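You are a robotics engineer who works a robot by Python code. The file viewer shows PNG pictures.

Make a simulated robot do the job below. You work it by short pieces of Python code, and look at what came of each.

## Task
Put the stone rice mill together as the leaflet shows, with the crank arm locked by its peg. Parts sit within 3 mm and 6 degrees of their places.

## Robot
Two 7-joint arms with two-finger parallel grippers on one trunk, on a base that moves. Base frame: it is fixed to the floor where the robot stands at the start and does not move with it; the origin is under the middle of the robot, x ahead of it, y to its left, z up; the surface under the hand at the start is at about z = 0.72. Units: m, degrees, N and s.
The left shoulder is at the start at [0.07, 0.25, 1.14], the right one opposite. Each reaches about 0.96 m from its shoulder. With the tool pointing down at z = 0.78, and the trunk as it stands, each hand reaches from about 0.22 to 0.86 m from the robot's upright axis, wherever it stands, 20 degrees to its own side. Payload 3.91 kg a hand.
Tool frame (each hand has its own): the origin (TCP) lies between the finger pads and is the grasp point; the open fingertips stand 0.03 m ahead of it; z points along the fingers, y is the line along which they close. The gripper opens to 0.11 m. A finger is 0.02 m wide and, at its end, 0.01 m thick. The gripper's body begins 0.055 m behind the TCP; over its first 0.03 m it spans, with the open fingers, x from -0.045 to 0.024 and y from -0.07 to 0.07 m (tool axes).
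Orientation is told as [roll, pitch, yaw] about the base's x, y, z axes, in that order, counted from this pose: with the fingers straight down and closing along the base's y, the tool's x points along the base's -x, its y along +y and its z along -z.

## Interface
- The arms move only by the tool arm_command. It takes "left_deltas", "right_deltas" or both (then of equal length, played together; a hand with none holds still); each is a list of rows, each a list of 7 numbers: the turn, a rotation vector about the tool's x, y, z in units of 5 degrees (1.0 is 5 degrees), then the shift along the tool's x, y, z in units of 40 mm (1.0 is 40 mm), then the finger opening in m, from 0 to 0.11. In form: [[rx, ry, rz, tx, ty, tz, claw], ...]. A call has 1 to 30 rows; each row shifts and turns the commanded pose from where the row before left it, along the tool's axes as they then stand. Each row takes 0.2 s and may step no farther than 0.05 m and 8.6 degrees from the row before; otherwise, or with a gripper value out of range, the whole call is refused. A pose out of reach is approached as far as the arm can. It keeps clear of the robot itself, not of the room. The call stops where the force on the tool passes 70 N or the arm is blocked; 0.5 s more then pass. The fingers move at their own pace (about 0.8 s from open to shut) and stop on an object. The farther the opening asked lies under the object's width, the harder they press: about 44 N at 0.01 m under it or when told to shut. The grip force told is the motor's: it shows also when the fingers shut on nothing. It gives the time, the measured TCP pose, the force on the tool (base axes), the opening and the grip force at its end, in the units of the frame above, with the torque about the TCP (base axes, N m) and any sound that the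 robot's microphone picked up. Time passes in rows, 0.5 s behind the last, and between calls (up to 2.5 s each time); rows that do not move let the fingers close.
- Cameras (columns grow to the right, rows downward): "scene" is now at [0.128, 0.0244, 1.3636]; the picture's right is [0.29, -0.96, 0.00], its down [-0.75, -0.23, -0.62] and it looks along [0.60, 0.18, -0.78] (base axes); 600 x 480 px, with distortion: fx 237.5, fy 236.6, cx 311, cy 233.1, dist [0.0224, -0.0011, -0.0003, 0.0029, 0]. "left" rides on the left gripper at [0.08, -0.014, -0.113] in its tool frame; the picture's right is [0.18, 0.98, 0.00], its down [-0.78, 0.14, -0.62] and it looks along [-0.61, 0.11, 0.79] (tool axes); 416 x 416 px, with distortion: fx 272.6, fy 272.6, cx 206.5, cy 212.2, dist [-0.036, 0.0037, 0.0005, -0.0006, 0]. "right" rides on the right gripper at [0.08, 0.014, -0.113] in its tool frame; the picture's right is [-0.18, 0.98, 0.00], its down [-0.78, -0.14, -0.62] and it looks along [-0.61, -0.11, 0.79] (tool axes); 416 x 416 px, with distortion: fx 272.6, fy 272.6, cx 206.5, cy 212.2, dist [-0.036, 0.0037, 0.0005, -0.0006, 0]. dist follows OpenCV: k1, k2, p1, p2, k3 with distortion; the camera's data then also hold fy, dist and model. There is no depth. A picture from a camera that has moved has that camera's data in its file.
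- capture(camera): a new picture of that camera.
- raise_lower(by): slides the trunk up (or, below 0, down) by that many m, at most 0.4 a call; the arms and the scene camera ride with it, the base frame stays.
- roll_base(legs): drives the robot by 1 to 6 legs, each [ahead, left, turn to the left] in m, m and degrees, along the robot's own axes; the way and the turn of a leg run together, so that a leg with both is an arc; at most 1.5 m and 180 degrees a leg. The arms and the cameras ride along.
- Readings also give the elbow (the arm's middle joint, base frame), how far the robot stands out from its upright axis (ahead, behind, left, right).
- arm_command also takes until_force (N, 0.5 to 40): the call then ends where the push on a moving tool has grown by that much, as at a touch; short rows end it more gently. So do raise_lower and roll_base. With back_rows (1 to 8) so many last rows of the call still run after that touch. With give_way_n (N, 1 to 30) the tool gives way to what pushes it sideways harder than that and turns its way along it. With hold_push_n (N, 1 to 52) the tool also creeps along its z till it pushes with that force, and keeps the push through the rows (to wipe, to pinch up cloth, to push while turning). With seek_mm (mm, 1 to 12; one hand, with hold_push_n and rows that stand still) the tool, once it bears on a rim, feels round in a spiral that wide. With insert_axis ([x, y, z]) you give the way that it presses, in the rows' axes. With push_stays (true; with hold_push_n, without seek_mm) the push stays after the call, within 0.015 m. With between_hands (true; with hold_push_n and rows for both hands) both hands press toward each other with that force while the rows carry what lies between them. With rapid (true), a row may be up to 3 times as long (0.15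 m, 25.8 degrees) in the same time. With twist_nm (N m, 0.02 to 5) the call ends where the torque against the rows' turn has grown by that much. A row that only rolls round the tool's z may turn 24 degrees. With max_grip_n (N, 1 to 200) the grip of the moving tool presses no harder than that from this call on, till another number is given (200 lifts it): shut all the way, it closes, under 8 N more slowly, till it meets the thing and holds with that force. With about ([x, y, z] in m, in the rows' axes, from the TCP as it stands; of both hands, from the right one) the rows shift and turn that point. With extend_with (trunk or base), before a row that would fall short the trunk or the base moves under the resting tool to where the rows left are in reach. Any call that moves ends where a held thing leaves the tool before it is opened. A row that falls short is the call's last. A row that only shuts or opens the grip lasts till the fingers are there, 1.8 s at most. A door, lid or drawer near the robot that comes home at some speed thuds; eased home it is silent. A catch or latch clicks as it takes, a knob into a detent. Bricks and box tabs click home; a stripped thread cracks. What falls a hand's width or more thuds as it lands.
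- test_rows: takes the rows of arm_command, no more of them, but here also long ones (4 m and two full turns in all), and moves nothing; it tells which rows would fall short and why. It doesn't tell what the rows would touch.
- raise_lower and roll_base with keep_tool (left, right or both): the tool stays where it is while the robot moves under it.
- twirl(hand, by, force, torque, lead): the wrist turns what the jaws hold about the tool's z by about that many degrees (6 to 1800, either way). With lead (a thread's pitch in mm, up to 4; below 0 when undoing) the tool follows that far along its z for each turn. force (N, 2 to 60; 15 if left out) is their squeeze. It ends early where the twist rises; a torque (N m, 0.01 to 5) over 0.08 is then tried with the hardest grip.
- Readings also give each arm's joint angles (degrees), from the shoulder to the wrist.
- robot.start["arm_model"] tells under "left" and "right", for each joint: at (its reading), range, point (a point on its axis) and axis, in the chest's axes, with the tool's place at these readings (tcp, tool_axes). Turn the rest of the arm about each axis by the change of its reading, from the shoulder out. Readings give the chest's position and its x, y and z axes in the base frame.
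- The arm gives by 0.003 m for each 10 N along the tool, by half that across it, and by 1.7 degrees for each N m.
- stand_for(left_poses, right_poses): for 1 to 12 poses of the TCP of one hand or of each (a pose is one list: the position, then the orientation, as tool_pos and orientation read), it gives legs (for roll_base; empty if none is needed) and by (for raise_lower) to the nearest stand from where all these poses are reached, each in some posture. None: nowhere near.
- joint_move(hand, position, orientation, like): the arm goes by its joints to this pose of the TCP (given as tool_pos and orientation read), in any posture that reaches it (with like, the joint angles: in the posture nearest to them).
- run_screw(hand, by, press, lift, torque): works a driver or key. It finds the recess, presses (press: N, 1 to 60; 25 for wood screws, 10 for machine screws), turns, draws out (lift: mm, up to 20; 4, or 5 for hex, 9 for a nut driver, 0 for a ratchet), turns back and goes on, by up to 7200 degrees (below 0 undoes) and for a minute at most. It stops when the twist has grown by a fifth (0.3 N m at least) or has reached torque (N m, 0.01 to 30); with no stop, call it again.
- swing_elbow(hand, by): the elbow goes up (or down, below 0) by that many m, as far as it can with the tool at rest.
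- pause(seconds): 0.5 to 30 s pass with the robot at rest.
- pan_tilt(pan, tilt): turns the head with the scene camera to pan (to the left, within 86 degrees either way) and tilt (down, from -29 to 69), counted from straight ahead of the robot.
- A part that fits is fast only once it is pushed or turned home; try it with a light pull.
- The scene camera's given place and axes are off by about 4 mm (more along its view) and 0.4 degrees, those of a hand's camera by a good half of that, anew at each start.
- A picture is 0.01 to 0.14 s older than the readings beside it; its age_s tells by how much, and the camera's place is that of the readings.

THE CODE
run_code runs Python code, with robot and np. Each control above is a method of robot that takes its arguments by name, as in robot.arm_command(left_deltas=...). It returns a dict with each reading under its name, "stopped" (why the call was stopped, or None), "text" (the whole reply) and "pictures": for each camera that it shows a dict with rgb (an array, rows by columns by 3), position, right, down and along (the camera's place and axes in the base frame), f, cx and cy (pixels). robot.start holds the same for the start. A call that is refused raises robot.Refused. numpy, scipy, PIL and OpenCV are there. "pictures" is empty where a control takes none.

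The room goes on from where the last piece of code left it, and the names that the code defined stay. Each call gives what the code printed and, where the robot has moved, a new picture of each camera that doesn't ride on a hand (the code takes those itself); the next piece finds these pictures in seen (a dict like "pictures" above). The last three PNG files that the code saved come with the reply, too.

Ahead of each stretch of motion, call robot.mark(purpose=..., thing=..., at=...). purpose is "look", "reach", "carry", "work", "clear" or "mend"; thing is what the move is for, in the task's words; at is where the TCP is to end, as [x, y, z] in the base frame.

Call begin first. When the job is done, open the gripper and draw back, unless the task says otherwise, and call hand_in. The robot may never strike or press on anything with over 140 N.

Request:
begin()

```text
The code runs in /workdir/runs/start0.
time: 0.0
left_tool_pos: [0.429, 0.4413, 1.075]
left_orientation: [0.1, 0.1, 0.0]
left_ft_force: [-0.2, 0.5, 0.4]
left_moment: [0.02, 0.0, 0.01]
left_finger_gap: 0.1102
left_finger_force: 0.0
left_joint angles: [59.5, 78.2, -34.5, 119.7, 97.6, -115.1, 40.2]
left_elbow: [0.1623, 0.6388, 1.1066]
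right_tool_pos: [0.5767, -0.033, 1.0964]
right_orientation: [0.0, 0.1, 0.0]
right_ft_force: [0.4, 1.0, 0.1]
right_moment: [0.02, -0.02, 0.02]
right_finger_gap: 0.11
right_finger_force: 0.0
right_joint angles: [90.2, 18.2, -67.8, 91.5, -89.4, 112.2, -106.6]
right_elbow: [0.4581, -0.3596, 1.1464]
trunk travel left (down, up): [-0.575, 0.365]
robot x, y, heading: [0.001, 0.003, -0.0]
stands out: [0.626, 0.29, 0.721, 0.434]
chest position: [0.0029, 0.0019, 1.1394]
chest axes: [[1.0, 0.0, -0.0036], [0.0, 1.0, -0.0015], [0.0036, 0.0015, 1.0]]
head pan, tilt: [16.9, 51.3]
at 0 s; pictures: scene
```

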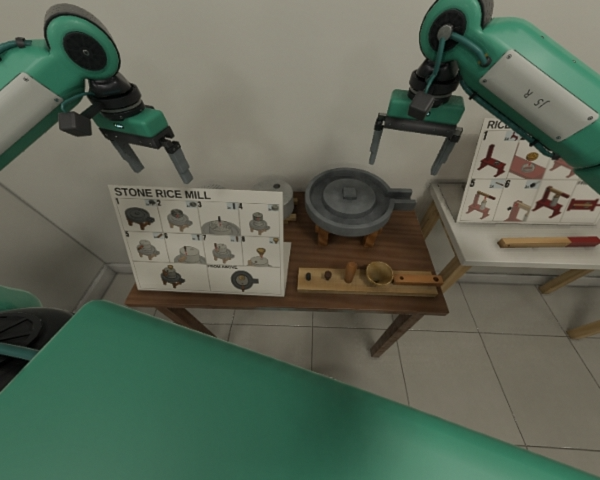

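```python
from PIL import Image
import cv2, os
print(robot.start.keys())
def save(p,name,box=None,scale=1):
    im=Image.fromarray(p['rgb'] if isinstance(p,dict) else p)
    if box: im=im.crop(box)
    if scale!=1: im=im.resize((int(im.width*scale),int(im.height*scale)),Image.LANCZOS)
    im.save(name)
s=robot.capture(camera='scene')
print(s['text'])
ps=s['pictures']['scene']
print({k:v for k,v in ps.items() if k!='rgb'})
save(ps,'a.png',(90,150,470,330),4)
l=robot.capture(camera='left')['pictures']['left']
r=robot.capture(camera='right')['pictures']['right']
print({k:v for k,v in l.items() if k!='rgb'})
print({k:v for k,v in r.items() if k!='rgb'})
save(l,'l.png',None,2.5);save(r,'r.png',None,2.5)
```

```text
dict_keys(['stopped', 'text', 'time', 'left_tool_pos', 'left_orientation', 'left_ft_force', 'left_moment', 'left_finger_gap', 'left_finger_force', 'left_joint angles', 'left_elbow', 'right_tool_pos', 'right_orientation', 'right_ft_force', 'right_moment', 'right_finger_gap', 'right_finger_force', 'right_joint angles', 'right_elbow', 'trunk travel left (down, up)', 'robot x, y, heading', 'stands out', 'chest position', 'chest axes', 'head pan, tilt', 'pictures', 'arm_model'])
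taken
{'position': array([0.128 , 0.0244, 1.3636]), 'right': array([ 2.914e-01, -9.566e-01,  4.000e-04]), 'down': array([-0.7488, -0.2284, -0.6222]), 'along': array([ 0.5953,  0.181 , -0.7828]), 'f': 237.5, 'cx': 311.0, 'cy': 233.1, 'fy': 236.6, 'dist': array([ 0.0224, -0.0011, -0.0003,  0.0029,  0.    ]), 'model': 'radial', 'age_s': 0.042}
{'position': array([0.3514, 0.4249, 1.1882]), 'right': array([-0.179 ,  0.9839, -0.0019]), 'down': array([0.7769, 0.1426, 0.6132]), 'along': array([ 0.6036,  0.1082, -0.7899]), 'f': 272.6, 'cx': 206.5, 'cy': 212.2, 'fy': 272.6, 'dist': array([-0.036 ,  0.0037,  0.0005, -0.0006,  0.    ]), 'model': 'radial', 'age_s': 0.021}
{'position': array([ 0.4977, -0.0185,  1.2082]), 'right': array([ 0.1776,  0.9841, -0.0015]), 'down': array([ 0.7757, -0.139 ,  0.6156]), 'along': array([ 0.6056, -0.1105, -0.788 ]), 'f': 272.6, 'cx': 206.5, 'cy': 212.2, 'fy': 272.6, 'dist': array([-0.036 ,  0.0037,  0.0005, -0.0006,  0.    ]), 'model': 'radial', 'age_s': 0.03}
at 0 s; pictures: a.png, l.png, r.png
```

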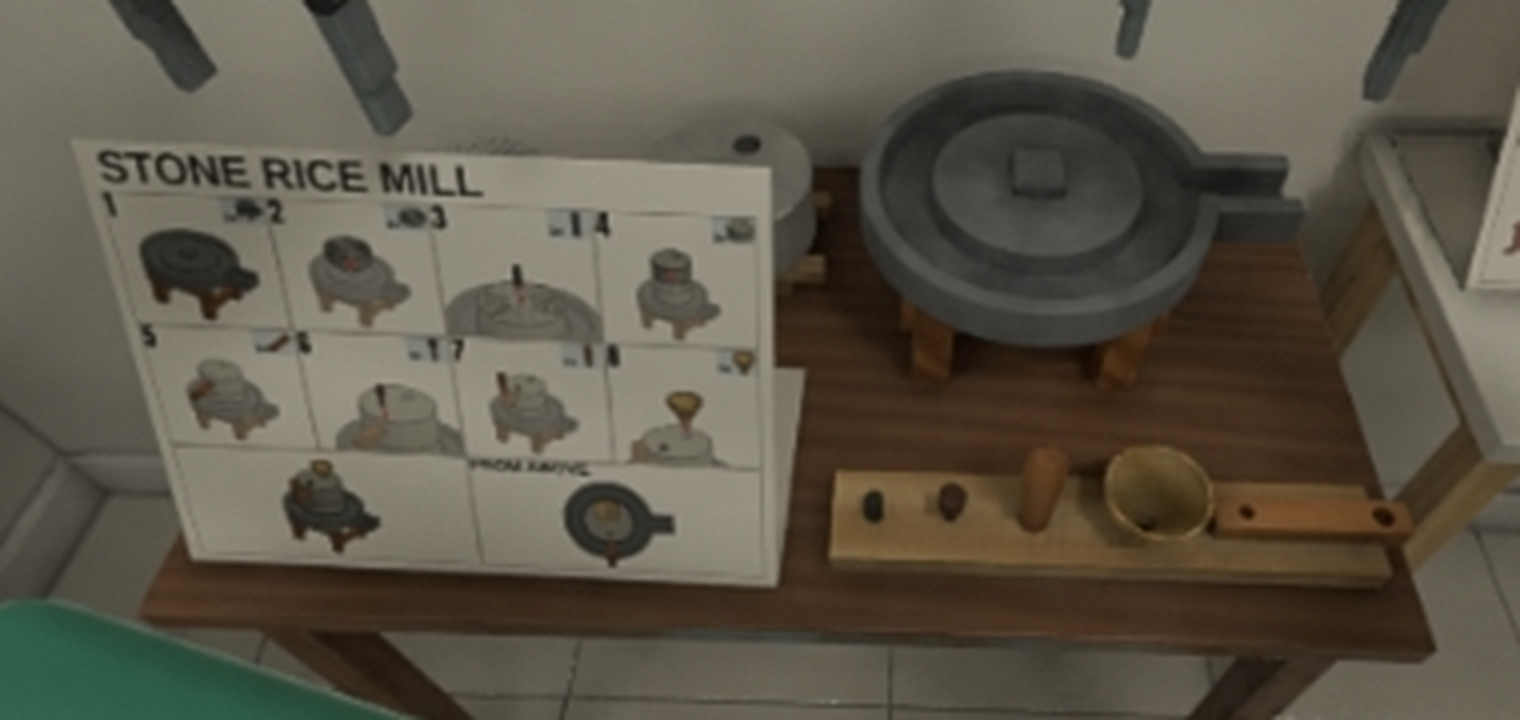

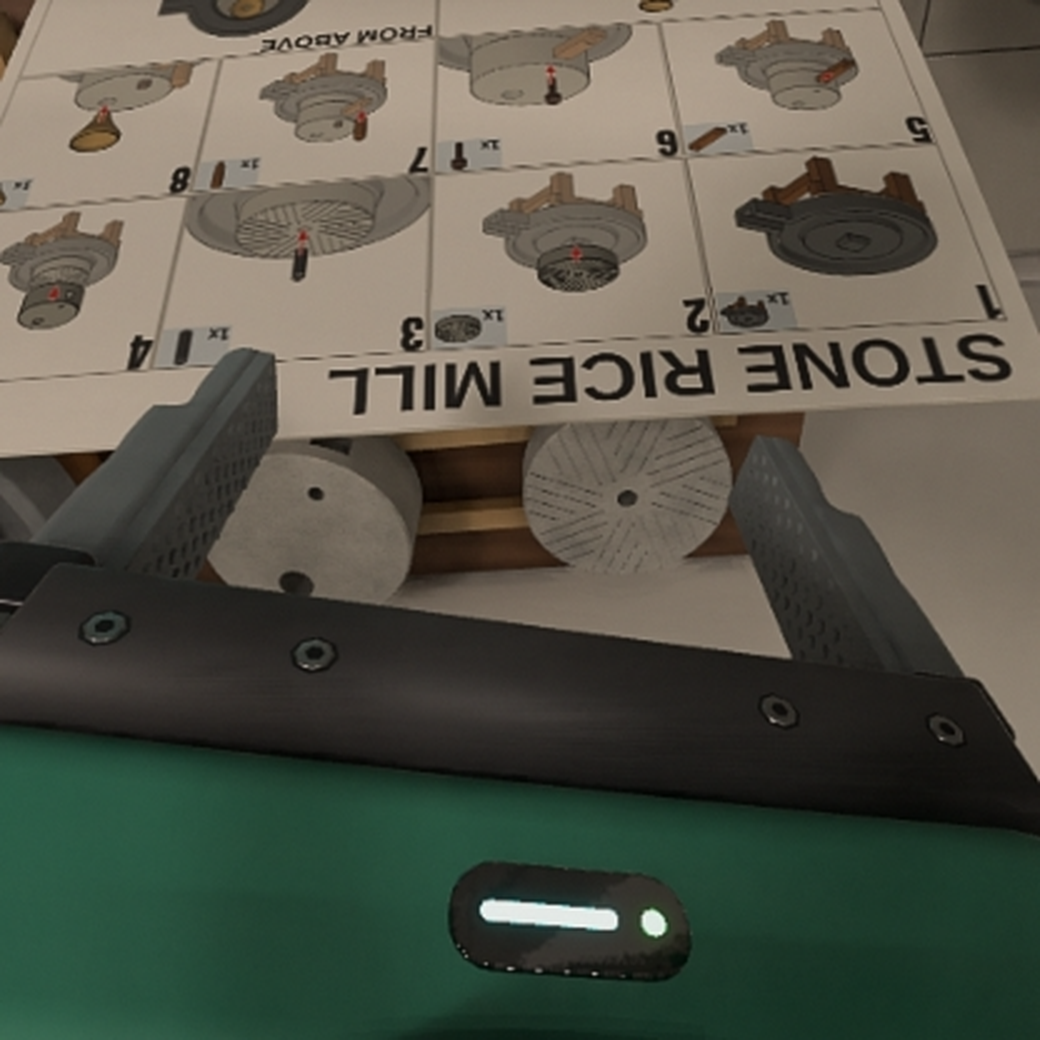

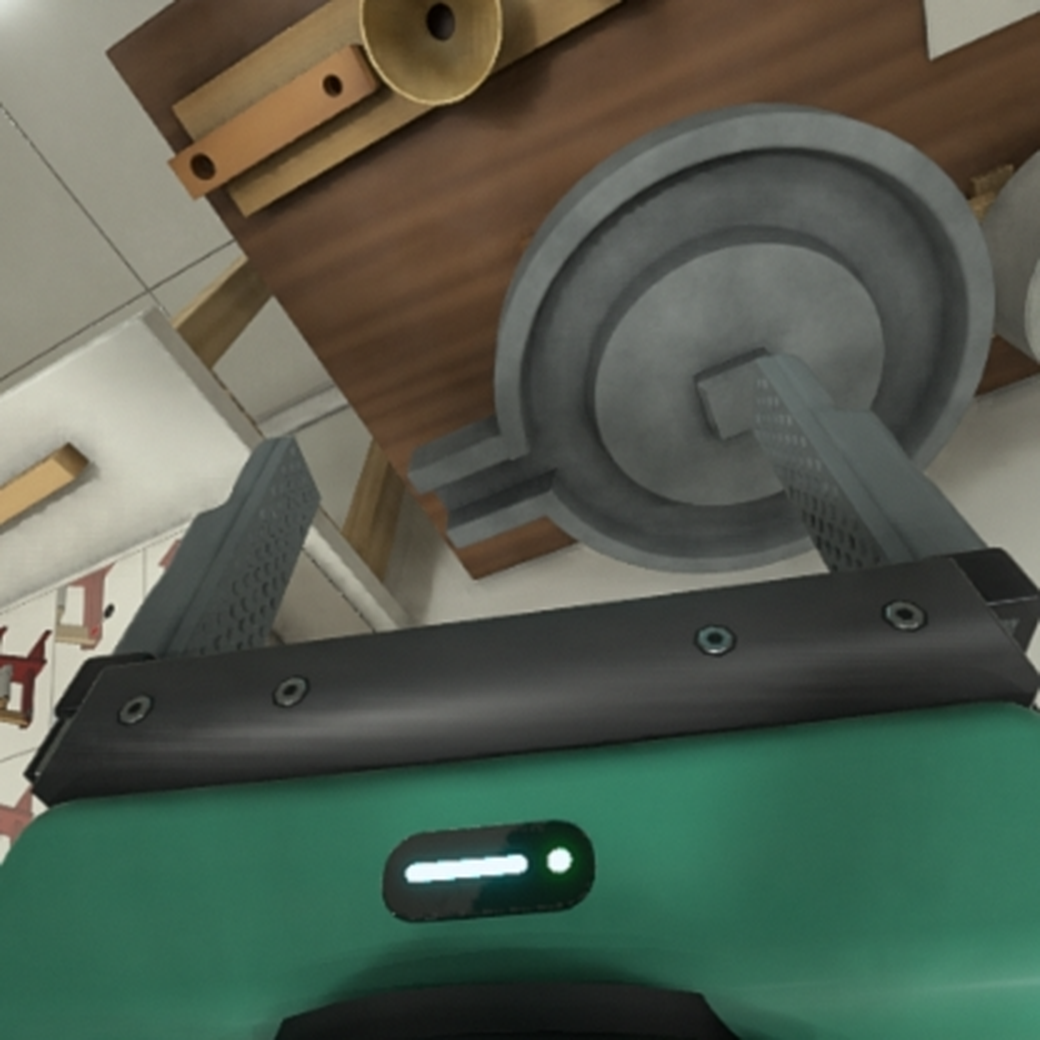

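```python
im=Image.fromarray(l['rgb']).rotate(180)
im.crop((0,240,210,416)).resize((1470,1232),Image.BICUBIC).save('a.png')
im.crop((206,240,416,416)).resize((1470,1232),Image.BICUBIC).save('b.png')
save(ps,'c.png',(100,175,300,305),7.5)
print(robot.start['arm_model'])
```

```text
{'left': {'at': [59.52, 78.2, -34.45, 119.67, 97.63, -115.05, 40.2], 'range': [[-66.0, 170.0], [-23.0, 147.0], [-147.0, 147.0], [2.0, 144.0], [-164.0, 164.0], [-115.0, 115.0], [-172.0, 172.0]], 'point': [[0.066, 0.1727, 0.0008], [0.0659, 0.2483, 0.0009], [0.0871, 0.3658, -0.0113], [0.1545, 0.6376, -0.0311], [0.248, 0.5841, 0.0219], [0.4215, 0.4368, 0.1292], [0.4218, 0.4369, 0.0742]], 'axis': [[0.0, -1.0, -0.0015], [0.5042, -0.0013, 0.8636], [-0.1766, -0.979, 0.1017], [0.4118, -0.1673, -0.8958], [-0.6894, 0.5856, -0.4263], [-0.6453, -0.7639, -0.0058], [-0.0062, -0.0024, 1.0]], 'slides': [False, False, False, False, False, False, False], 'tcp': [0.4226, 0.4372, -0.0608], 'tool_axes': [[-1.0, -0.0002, -0.0062], [-0.0002, 1.0, 0.0024], [0.0062, 0.0024, -1.0]]}, 'right': {'at': [90.16, 18.23, -67.79, 91.49, -89.37, 112.19, -106.6], 'range': [[-66.0, 170.0], [-23.0, 147.0], [-147.0, 147.0], [2.0, 144.0], [-164.0, 164.0], [-115.0, 115.0], [-172.0, 172.0]], 'point': [[0.066, -0.1761, 0.0003], [0.066, -0.2517, 0.0002], [0.1799, -0.2892, 0.0009], [0.4516, -0.3592, 0.01], [0.5018, -0.2601, 0.0554], [0.5678, -0.037, 0.1513], [0.5682, -0.0369, 0.0963]], 'axis': [[0.0, -1.0, -0.0015], [0.0063, 0.0015, -1.0], [0.9498, -0.3128, 0.0055], [-0.1241, -0.3604, 0.9245], [0.2624, 0.8866, 0.3809], [-0.9583, 0.2859, -0.0052], [0.006, 0.0018, -1.0]], 'slides': [False, False, False, False, False, False, False], 'tcp': [0.569, -0.0366, -0.0387], 'tool_axes': [[-1.0, 0.0001, -0.006], [0.0001, 1.0, 0.0018], [0.006, 0.0018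, -1.0]]}}
at 0 s; pictures: a.png, b.png, c.png
```

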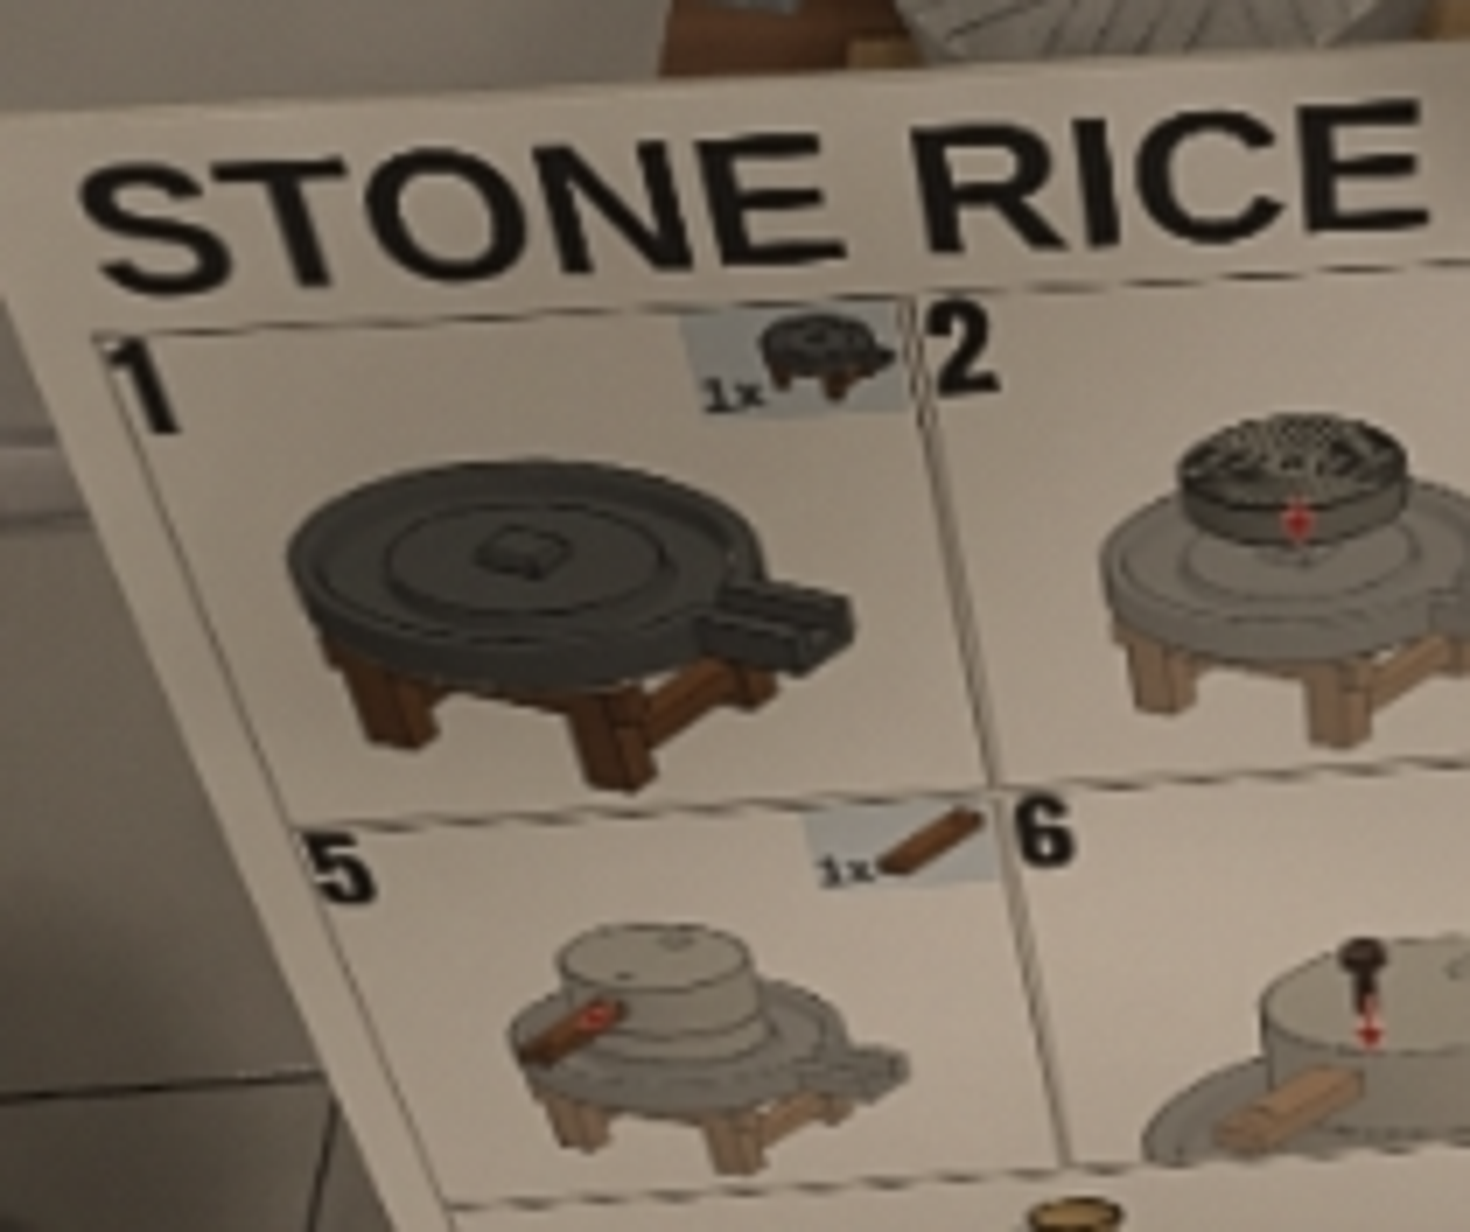

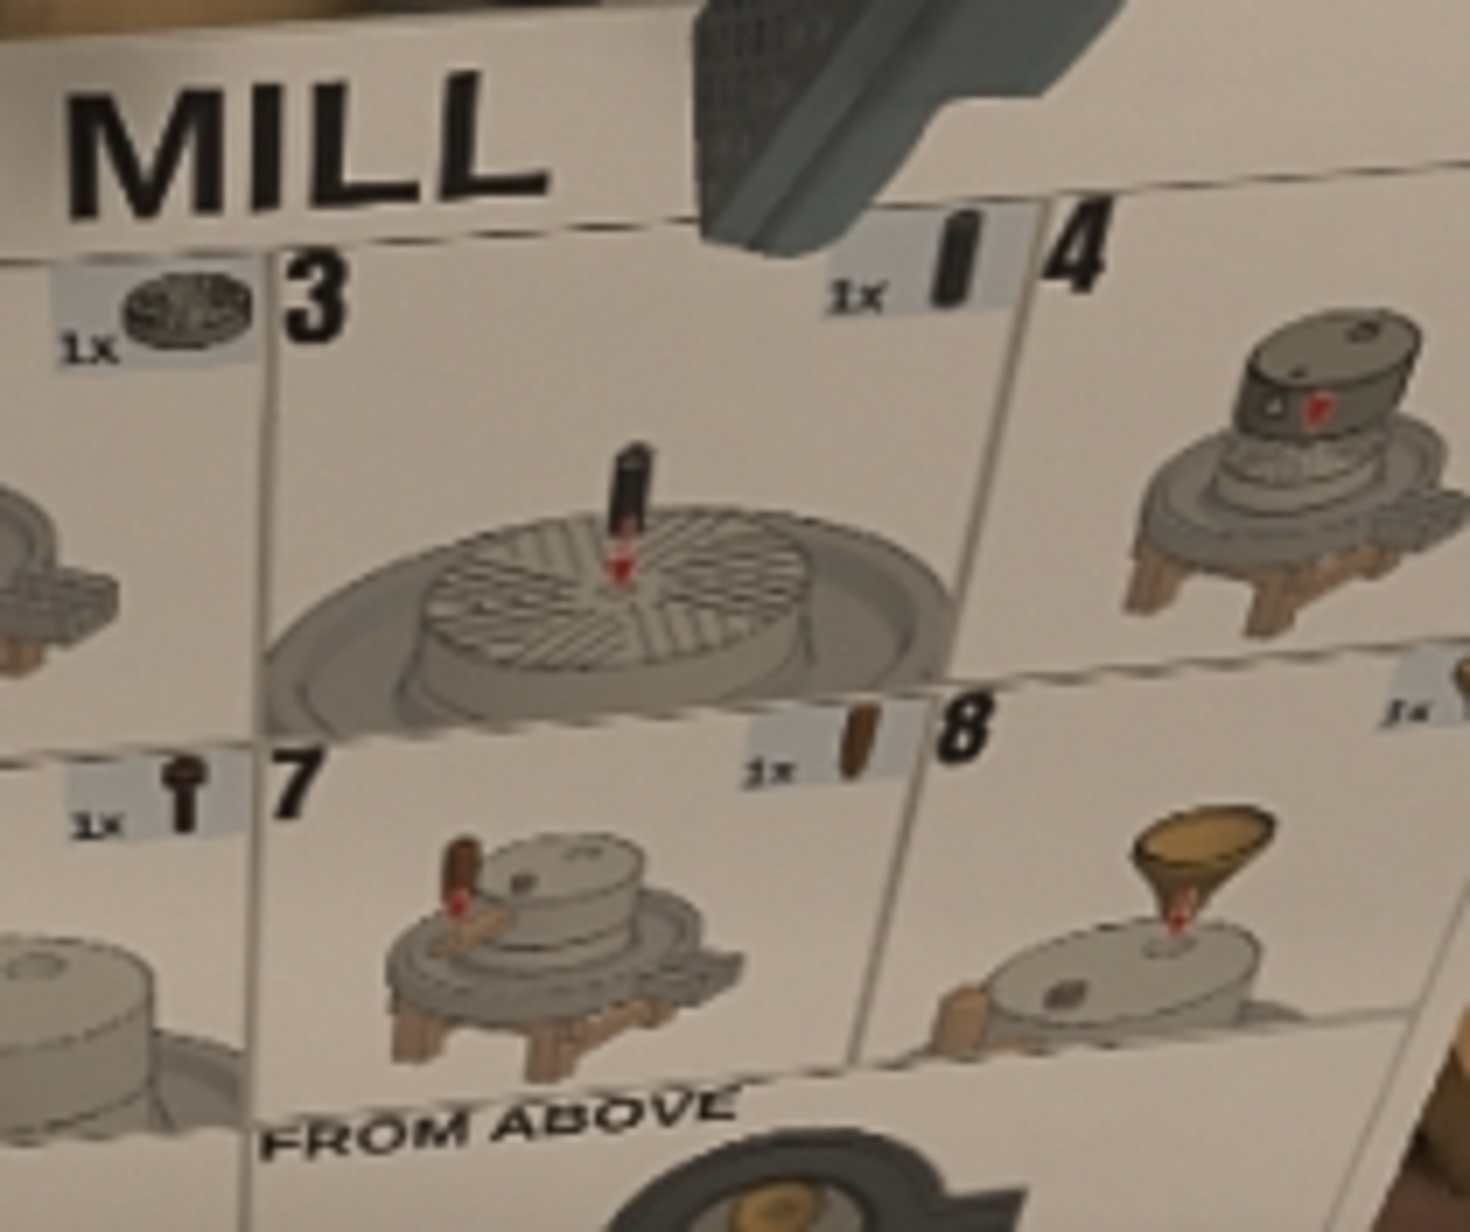

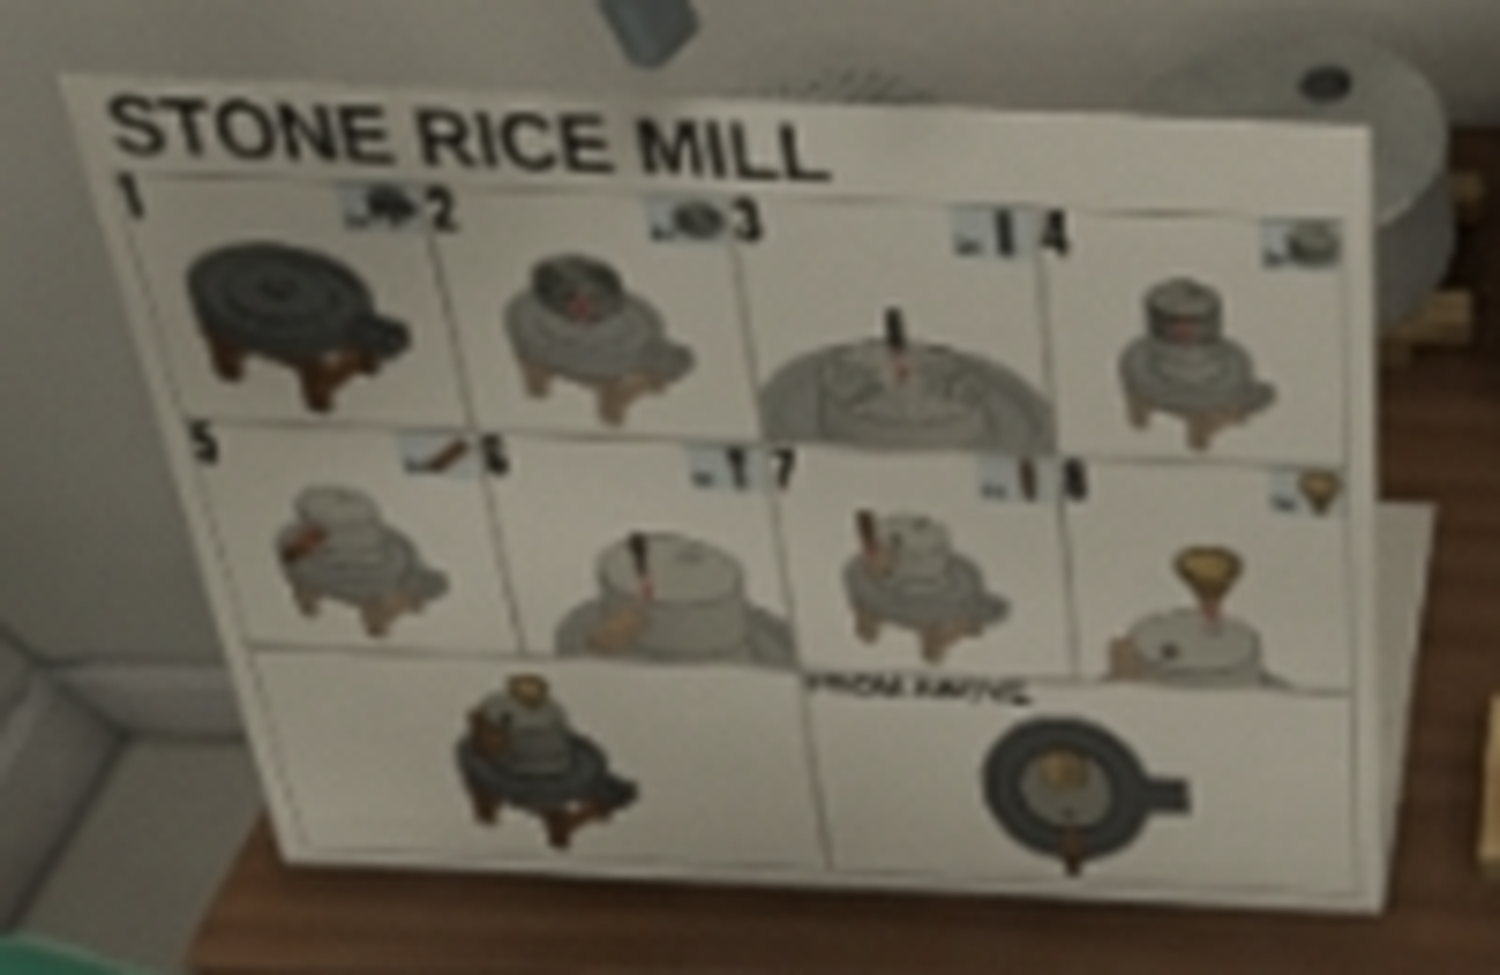

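```python
from scipy.spatial.transform import Rotation as Rot
from scipy.optimize import least_squares
np.set_printoptions(precision=4,suppress=True,linewidth=160)
def Kof(p): return np.array([[p['f'],0,p['cx']],[0,p.get('fy',p['f']),p['cy']],[0,0,1.]])
def Rof(p):
    M=np.array([p['right'],p['down'],p['along']],float)
    U,_,V=np.linalg.svd(M); return U@V
def ray(p,u,v):
    n=cv2.undistortPointsIter(np.array([[[u,v]]],float),Kof(p),np.array(p['dist'],float),None,None,(3,100,1e-10))[0,0]
    d=Rof(p).T@np.array([n[0],n[1],1.]); return np.array(p['position'],float),d/np.linalg.norm(d)
def hit(p,u,v,z):
    o,d=ray(p,u,v); return o+d*(z-o[2])/d[2]
def proj(p,P):
    P=np.atleast_2d(np.array(P,float))
    Q=(P-np.array(p['position']))@Rof(p).T
    uv,_=cv2.projectPoints(Q.reshape(-1,1,3),np.zeros(3),np.zeros(3),Kof(p),np.array(p['dist'],float))
    return uv.reshape(-1,2)
def tri(obs):
    A=np.zeros((3,3));b=np.zeros(3);rs=[]
    for p,u,v in obs:
        o,d=ray(p,u,v);M=np.eye(3)-np.outer(d,d);A+=M;b+=M@o;rs.append((o,M))
    X=np.linalg.solve(A,b); return X,[round(float(np.linalg.norm(M@(X-o))),4) for o,M in rs]
def zoom(p,name,box,scale,marks=None,grid=10):
    im=Image.fromarray(p['rgb']).crop(box)
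    im=im.resize((int(im.width*scale),int(im.height*scale)),Image.BICUBIC)
    a=np.array(im)
    def T(u,v): return (int(round((u-box[0]+.5)*scale-.5)),int(round((v-box[1]+.5)*scale-.5)))
    if grid:
        for u in range((box[0]//grid+1)*grid,box[2],grid):
            x,_=T(u,0); cv2.line(a,(x,0),(x,8),(255,255,0),1); cv2.putText(a,str(u),(x-12,20),0,0.4,(255,255,0),1)
        for v in range((box[1]//grid+1)*grid,box[3],grid):
            _,y=T(0,v); cv2.line(a,(0,y),(8,y),(255,255,0),1); cv2.putText(a,str(v),(10,y+4),0,0.4,(255,255,0),1)
    if marks is not None:
        for u,v in marks:
            if np.isfinite(u) and abs(u)<5000 and abs(v)<5000: cv2.circle(a,T(u,v),1,(255,0,0),-1)
    Image.fromarray(a).save(name)
S0,L0,R0=ps,l,r
def sa(x,y): return 90+(x+.5)/4-.5,150+(y+.5)/4-.5
def h25(x,y): return (x+.5)/2.5-.5,(y+.5)/2.5-.5
print('table corners')
for x,y in [(140,612),(1436,650),(1300,245)]: print(hit(S0,*sa(x,y),.72))
for x,y in [(107,52),(474,579)]: print(hit(R0,*h25(x,y),.72))
print('table corner',tri([(S0,*sa(1436,650)),(R0,*h25(107,52))]))
print('arm hole1',tri([(S0,*sa(1247,512)),(R0,*h25(333,84))]))
print('arm hole2',tri([(S0,*sa(1384,516)),(R0,*h25(202,165))]))
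print('boss corner',tri([(S0,*sa(1064,173)),(R0,*h25(697,381))]))
print('feed hole',tri([(S0,*sa(747,145)),(L0,*h25(295,583))]))
print('leaflet TL',hit(S0,*sa(72,139),.95),'TR',hit(S0,*sa(771,167),.95))
print('leaflet BL',hit(S0,*sa(192,558),.72),'BR',hit(S0,*sa(778,586),.72), hit(S0,*sa(806,369),.72))
print('leaflet S', tri([(S0,*sa(108,194)),(L0,*h25(1005,319))]))
zoom(S0,'a.png',(270,155,450,310),8)
zoom(L0,'b.png',(70,150,330,260),6)
zoom(R0,'c.png',(40,0,416,250),4)
```

```text
table corners
[0.2284 0.5981 0.72  ]
[ 0.4633 -0.2626  0.72  ]
[ 0.8307 -0.1636  0.72  ]
[ 0.4712 -0.2636  0.72  ]
[ 0.9229 -0.138   0.72  ]
table corner (array([ 0.4704, -0.2694,  0.7067]), [0.0008, 0.0008])
arm hole1 (array([ 0.5122, -0.1275,  0.7526]), [0.0003, 0.0003])
arm hole2 (array([ 0.5371, -0.2192,  0.7531]), [0.0005, 0.0005])
boss corner (array([0.6619, 0.0477, 0.8958]), [0.005, 0.005])
feed hole (array([0.7058, 0.3253, 0.8224]), [0.0007, 0.0007])
leaflet TL [0.4431 0.679  0.95  ] TR [0.5532 0.2312 0.95  ]
leaflet BL [0.2719 0.5933 0.72  ] BR [0.3743 0.1795 0.72  ] [0.5617 0.2261 0.72  ]
leaflet S (array([0.4047, 0.6106, 0.9543]), [0.0001, 0.0001])
at 0 s; pictures: a.png, b.png, c.png
```

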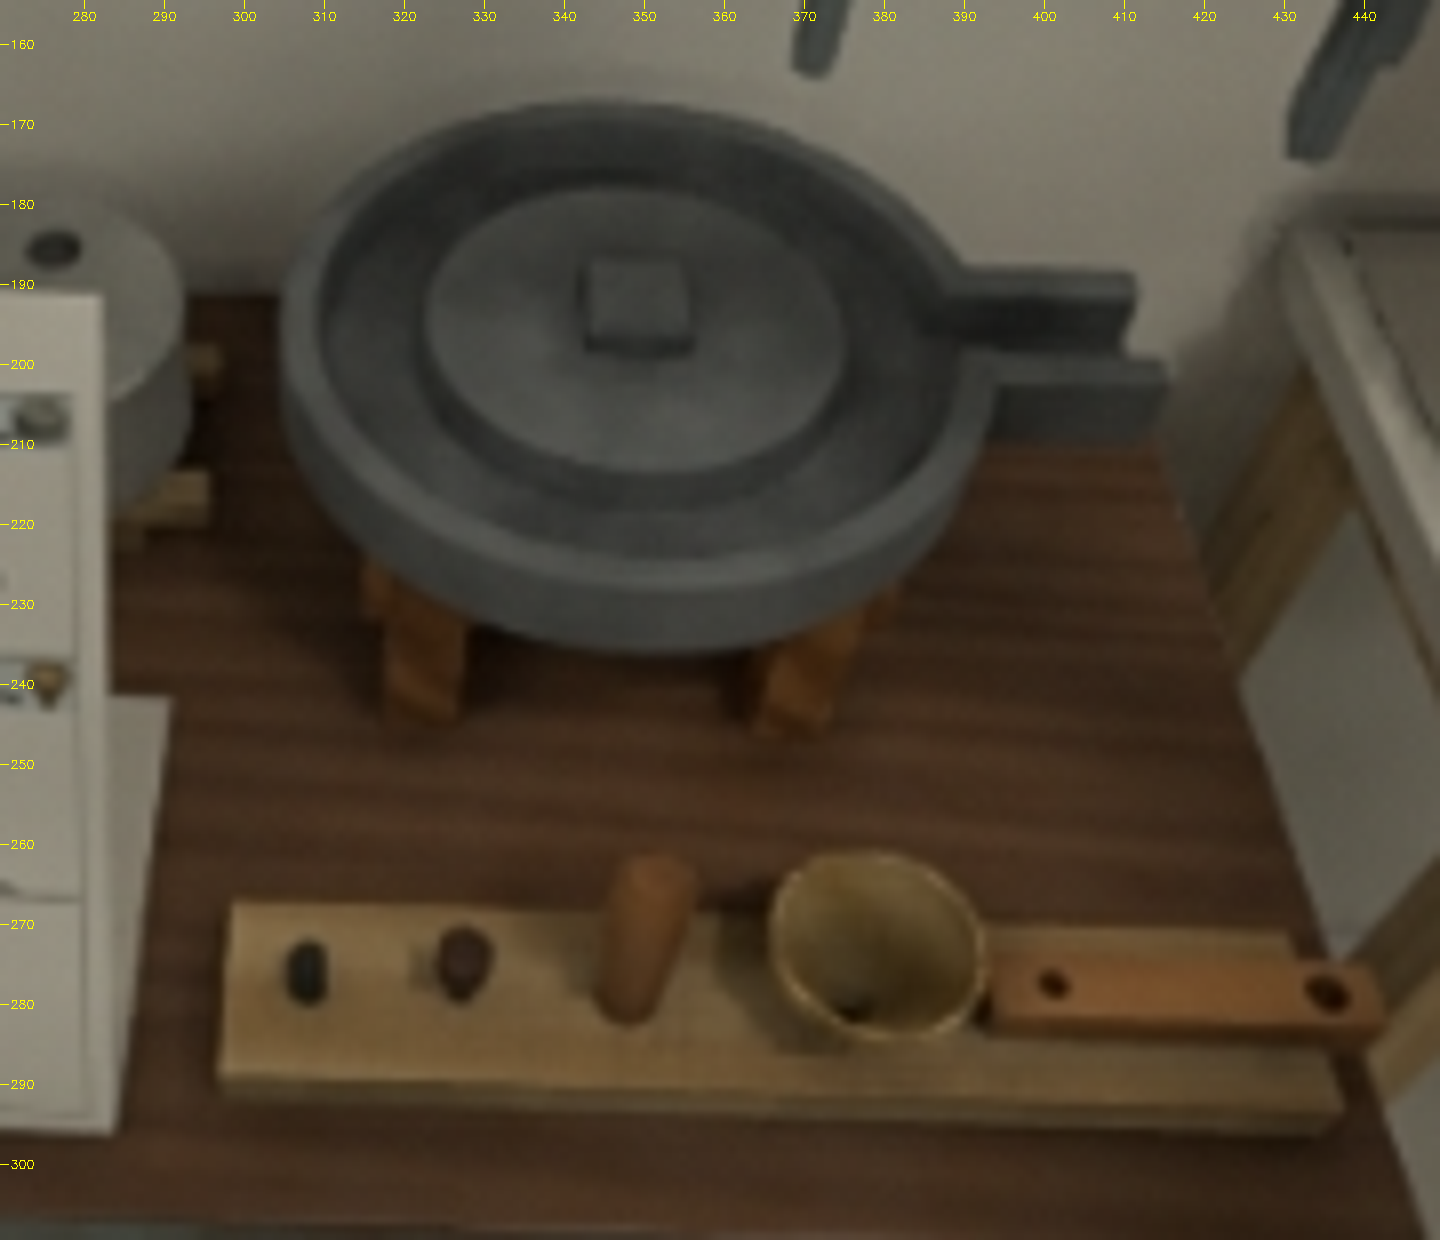

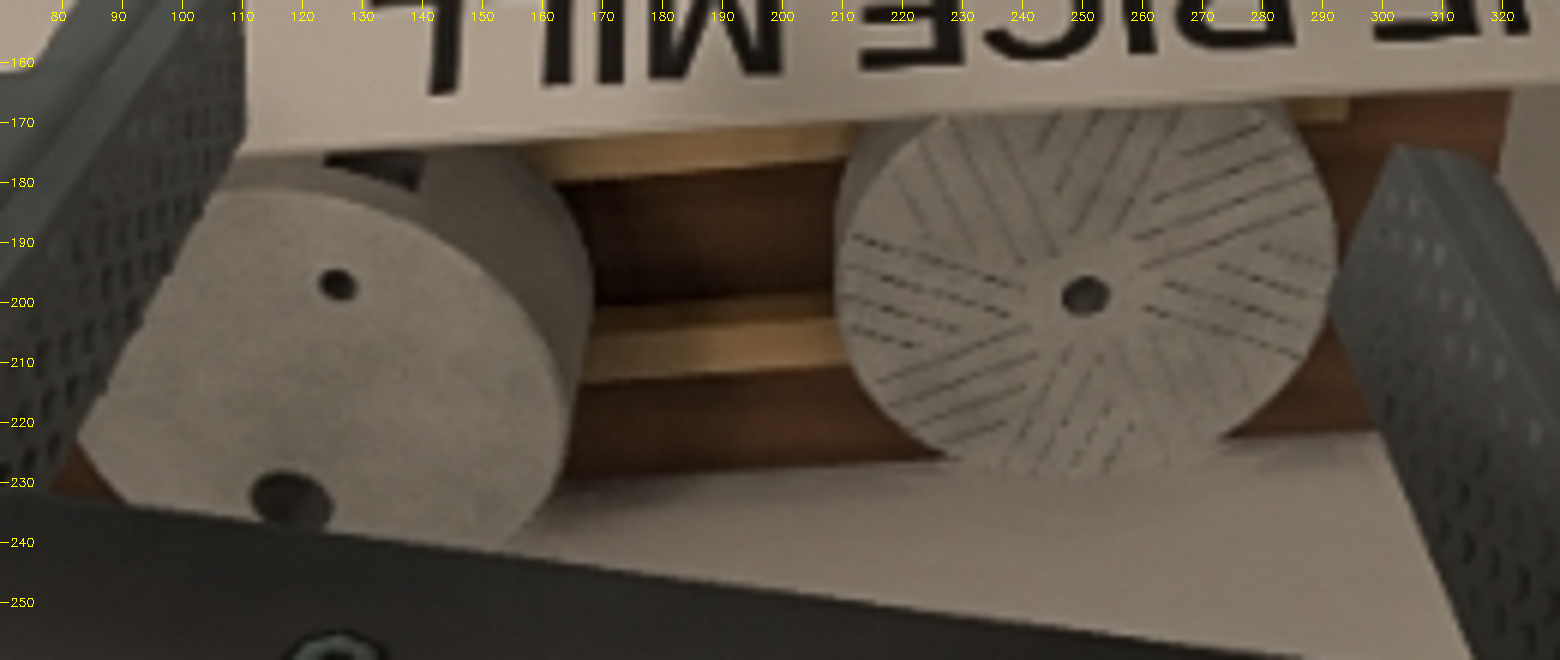

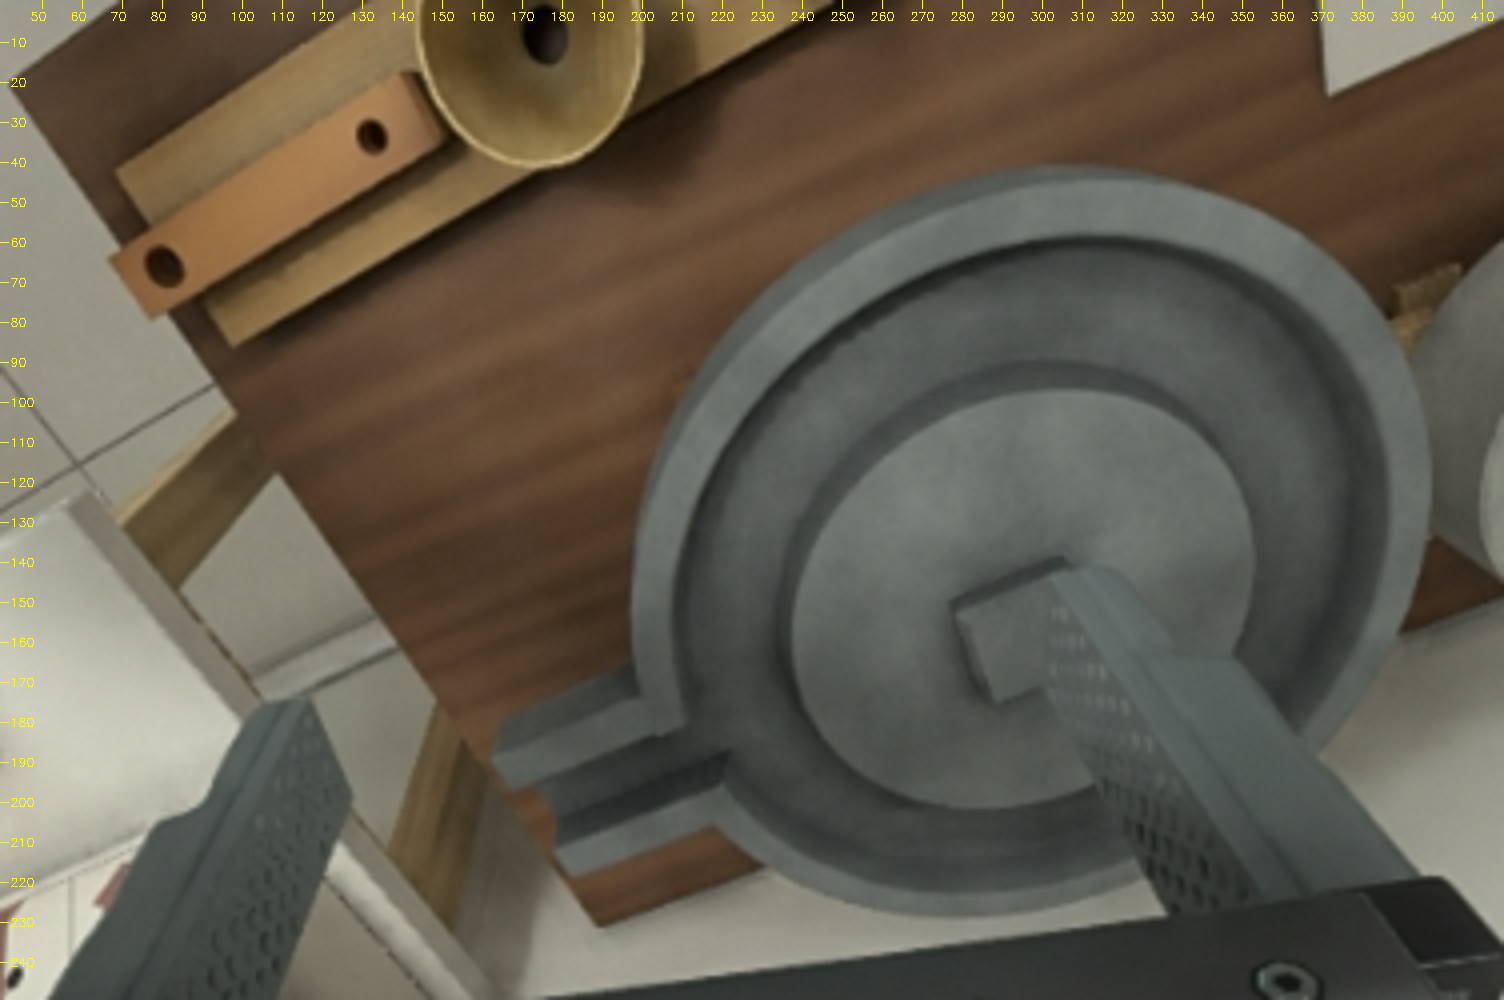

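```python
def zz(box,scale): return lambda x,y:(box[0]+(x+.5)/scale-.5,box[1]+(y+.5)/scale-.5)
A=zz((270,155),8);B=zz((70,150),6);C=zz((40,0),4)
def fitcirc(obs,x0,fix={}):
    idx=[i for i in range(4) if i not in fix]
    def full(x):
        f=np.array(x0,float); f[idx]=x
        for k,v in fix.items(): f[k]=v
        return f
    def res(x):
        f=full(x); out=[]
        for p,pts in obs:
            for u,v in pts:
                h=hit(p,u,v,f[2]); out.append(np.hypot(*(h[:2]-f[:2]))-f[3])
        return out
    s=least_squares(res,np.array(x0,float)[idx]); return full(s.x),np.std(s.fun)
def circ(c,n=90,z=None,r=None):
    t=np.linspace(0,2*np.pi,n,endpoint=False); rr=c[3] if r is None else r
    return np.c_[c[0]+rr*np.cos(t),c[1]+rr*np.sin(t),np.full(n,c[2] if z is None else z)]
pedS=[A(*q) for q in [(424,315),(470,228),(620,185),(760,222),(848,340),(790,438),(660,473),(520,440),(445,375)]]
pedR=[C(*q) for q in [(792,630),(830,515),(930,425),(1070,388),(1190,430),(1255,560),(1238,645),(1080,790),(980,808),(860,765)]]
print('pedestal',fitcirc([(S0,pedS),(R0,pedR)],[.7,.05,.85,.08]))
rimS=[A(*q) for q in [(280,325),(330,205),(450,125),(600,99),(750,125),(900,205),(960,470),(850,555),(670,588),(480,550),(330,440)]]
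rimR=[C(*q) for q in [(632,620),(690,420),(850,250),(1080,178),(1290,240),(1400,370),(1431,500),(1395,650),(1150,885),(980,915),(800,880)]]
print('rim',fitcirc([(S0,rimS),(R0,rimR)],[.7,.05,.85,.13]))
runL=[B(*q) for q in [(215,192),(290,190),(380,212),(470,272),(540,350),(563,430),(550,500),(515,540),(120,495),(80,440)]]
runS=[A(*q) for q in [(110,395),(150,367),(180,325),(184,290),(170,250),(130,210)]]
print('runner',fitcirc([(L0,runL),(S0,runS)],[.67,.33,.82,.075]))
print('runner',fitcirc([(L0,runL)],[.67,.33,.82,.075],{2:.8224}))
bedL=[B(*q) for q in [(945,118),(880,180),(838,270),(850,365),(935,450),(1070,479),(1220,437),(1300,365),(1337,260),(1322,180),(1280,120)]]
for z in (.77,.78,.79,.80): print('bed',fitcirc([(L0,bedL)],[.62,.5,.79,.075],{2:z}), hit(L0,*B(1085,296),z))
print('peg hole',hit(L0,*B(338,285),.8224))
print('leaflet top R',tri([(S0,*sa(771,167)),(S0,*sa(771,167.1))]) if 0 else '')
# leaflet plane from three points
P1=hit(S0,*sa(192,558),.72);P2=hit(S0,*sa(778,586),.72);P3=np.array([0.4047,0.6106,0.9543])
n=np.cross(P2-P1,P3-P1);n/=np.linalg.norm(n)
def hitp(p,u,v,P,n):
    o,d=ray(p,u,v);return o+d*((P-o)@n)/(d@n)
LTL=hitp(S0,*sa(72,139),P1,n);LTR=hitp(S0,*sa(771,167),P1,n)
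print(n,LTL,LTR)
for q in [(600,475),(900,460),(1300,435),(1505,95)]: print('back edge',hit(L0,*B(*q),.72))
for q in [(600,925),(1400,635),(1500,600)]: print('back edge',hit(R0,*C(*q),.72))
for q in [(200,293),(275,293)]: print('back edge',hit(S0,*A(*q),.72))
```

```text
pedestal (array([0.6856, 0.0719, 0.8653, 0.0794]), np.float64(0.0015415173326957792))
rim (array([0.6878, 0.0726, 0.8646, 0.135 ]), np.float64(0.0021254550673611597))
runner (array([0.6716, 0.3318, 0.8206, 0.0736]), np.float64(0.0010614968153049552))
runner (array([0.6696, 0.3323, 0.8224, 0.073 ]), np.float64(0.0011579949745870505))
bed (array([0.6238, 0.5575, 0.77  , 0.0777]), np.float64(0.0006705451431260949)) [0.6251 0.5575 0.77  ]
bed (array([0.6173, 0.5543, 0.78  , 0.0759]), np.float64(0.000654511065097232)) [0.6186 0.5543 0.78  ]
bed (array([0.6108, 0.5511, 0.79  , 0.074 ]), np.float64(0.000638476987069486)) [0.612  0.5511 0.79  ]
bed (array([0.6043, 0.548 , 0.8   , 0.0722]), np.float64(0.0006224429090418501)) [0.6055 0.548  0.8   ]
peg hole [0.6239 0.3399 0.8224]
leaflet top R 
[-0.8442 -0.2089  0.4937] [0.4177 0.6263 0.9833] [0.5194 0.2148 0.9829]
back edge [0.7715 0.4147 0.72  ]
back edge [0.7435 0.5254 0.72  ]
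back edge [0.7045 0.6701 0.72  ]
back edge [0.5569 0.6849 0.72  ]
back edge [ 0.9217 -0.137   0.72  ]
back edge [0.803  0.2976 0.72  ]
back edge [0.7914 0.3432 0.72  ]
back edge [0.8051 0.2997 0.72  ]
back edge [0.816  0.2635 0.72  ]
at 0 s; pictures: none, as the robot has not moved
```

```python
TH=np.radians(15.2)
RT=Rot.from_rotvec([0,0,TH]).as_matrix()
toT=lambda P:np.array(P,float)@RT
frT=lambda P:np.array(P,float)@RT.T
for nme,q,z in [('pin',(307,990),.74),('peg',(462,985),.74),('handle',(625,1005),.74),('funnel',(878,945),.80),('trayBL',(232,903),.74),('trayFL',(218,1075),.74),('trayFR',(1345,1105),.74),('trayBR',(1290,932),.74)]:
    print(nme,toT(hit(S0,*A(*q),z)))
print('LT',toT(LTL),toT(LTR),toT(P1),toT(P2))
for uv in [(120,272),(300,273),(480,275),(108,268)]: print('wallfoot',toT(hit(S0,*uv,0)))
def rect(p,c,half,z,n=700,ang=TH):
    g=np.linspace(half,-half,n); D,Lq=np.meshgrid(g,g,indexing='ij')
    ca,sn=np.cos(ang),np.sin(ang)
    P=np.c_[c[0]+D.ravel()*ca-Lq.ravel()*sn,c[1]+D.ravel()*sn+Lq.ravel()*ca,np.full(n*n,z)]
    uv=proj(p,P).astype(np.float32).reshape(n,n,2)
    return cv2.remap(p['rgb'],uv[...,0],uv[...,1],cv2.INTER_CUBIC)
Image.fromarray(np.hstack([rect(L0,[.611,.551],.09,.79),rect(L0,[.67,.332],.09,.822)])).save('a.png')
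Image.fromarray(np.hstack([rect(R0,[.686,.072],.2,.865),rect(S0,[.686,.072],.2,.865)])).save('b.png')
zoom(S0,'c.png',(60,230,600,400),2.8,grid=20)
AM=robot.start['arm_model']
def FK(hand,q,chest_p,chest_R):
    m=AM[hand];R=np.eye(3);t=np.zeros(3);pts=[]
    for i in range(7):
        p=np.array(m['point'][i]);a=np.array(m['axis'][i]);a=a/np.linalg.norm(a)
        pts.append(R@p+t)
        Ri=Rot.from_rotvec(a*np.radians(q[i]-m['at'][i])).as_matrix()
        t=R@(p-Ri@p)+t;R=R@Ri
    tcp=R@np.array(m['tcp'])+t;Rt=R@np.array(m['tool_axes']).T
    return chest_R@tcp+chest_p,chest_R@Rt,np.array(pts)@chest_R.T+chest_p
st=robot.start
for h in ('left','right'):
    print(FK(h,st[h+'_joint angles'],np.array(st['chest position']),np.array(st['chest axes']).T))
print(robot.test_rows(right_deltas=[[0,0,0,0,0,-1,.11]]))
```

```text
pin [0.4564 0.0086 0.74  ]
peg [ 0.4603 -0.0477  0.74  ]
handle [ 0.4541 -0.1064  0.74  ]
funnel [ 0.448  -0.1826  0.8   ]
trayBL [0.4919 0.0382 0.74  ]
trayFL [0.4221 0.0388 0.74  ]
trayFR [ 0.4244 -0.3519  0.74  ]
trayBR [ 0.4925 -0.3525  0.74  ]
LT [0.5673 0.4949 0.9833] [0.5575 0.0711 0.9829] [0.418  0.5012 0.72  ] [0.4083 0.0751 0.72  ]
wallfoot [0.8545 1.2428 0.    ]
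wallfoot [0.8804 0.0835 0.    ]
wallfoot [ 0.9051 -1.0576  0.    ]
wallfoot [0.8816 1.3351 0.    ]
(array([0.4251, 0.439 , 1.076 ]), array([[-1.    ,  0.0001,  0.0011],
       [ 0.0001,  1.    ,  0.0022],
       [-0.0011,  0.0022, -1.    ]]), array([[0.0689, 0.1746, 1.1397],
       [0.0688, 0.2502, 1.1397],
       [0.09  , 0.3677, 1.1272],
       [0.1573, 0.6395, 1.1067],
       [0.251 , 0.586 , 1.1594],
       [0.4249, 0.4387, 1.266 ],
       [0.4249, 0.4388, 1.211 ]]))
(array([ 0.5717, -0.0345,  1.099 ]), array([[-1.    , -0.0004,  0.0035],
       [-0.0004,  1.    , -0.0002],
       [-0.0035, -0.0002, -1.    ]]), array([[ 0.0689, -0.1742,  1.1397],
       [ 0.0689, -0.2498,  1.1397],
       [ 0.1828, -0.2872,  1.1402],
       [ 0.4546, -0.3571,  1.1486],
       [ 0.5049, -0.2579,  1.1937],
       [ 0.571 , -0.0346,  1.289 ],
       [ 0.5712, -0.0346,  1.234 ]]))
{'stopped': None, 'text': 'every row is in reach', 'every row is in reach': '', 'pictures': {}}
at 0 s; pictures: scene, a.png, b.png, c.png
```

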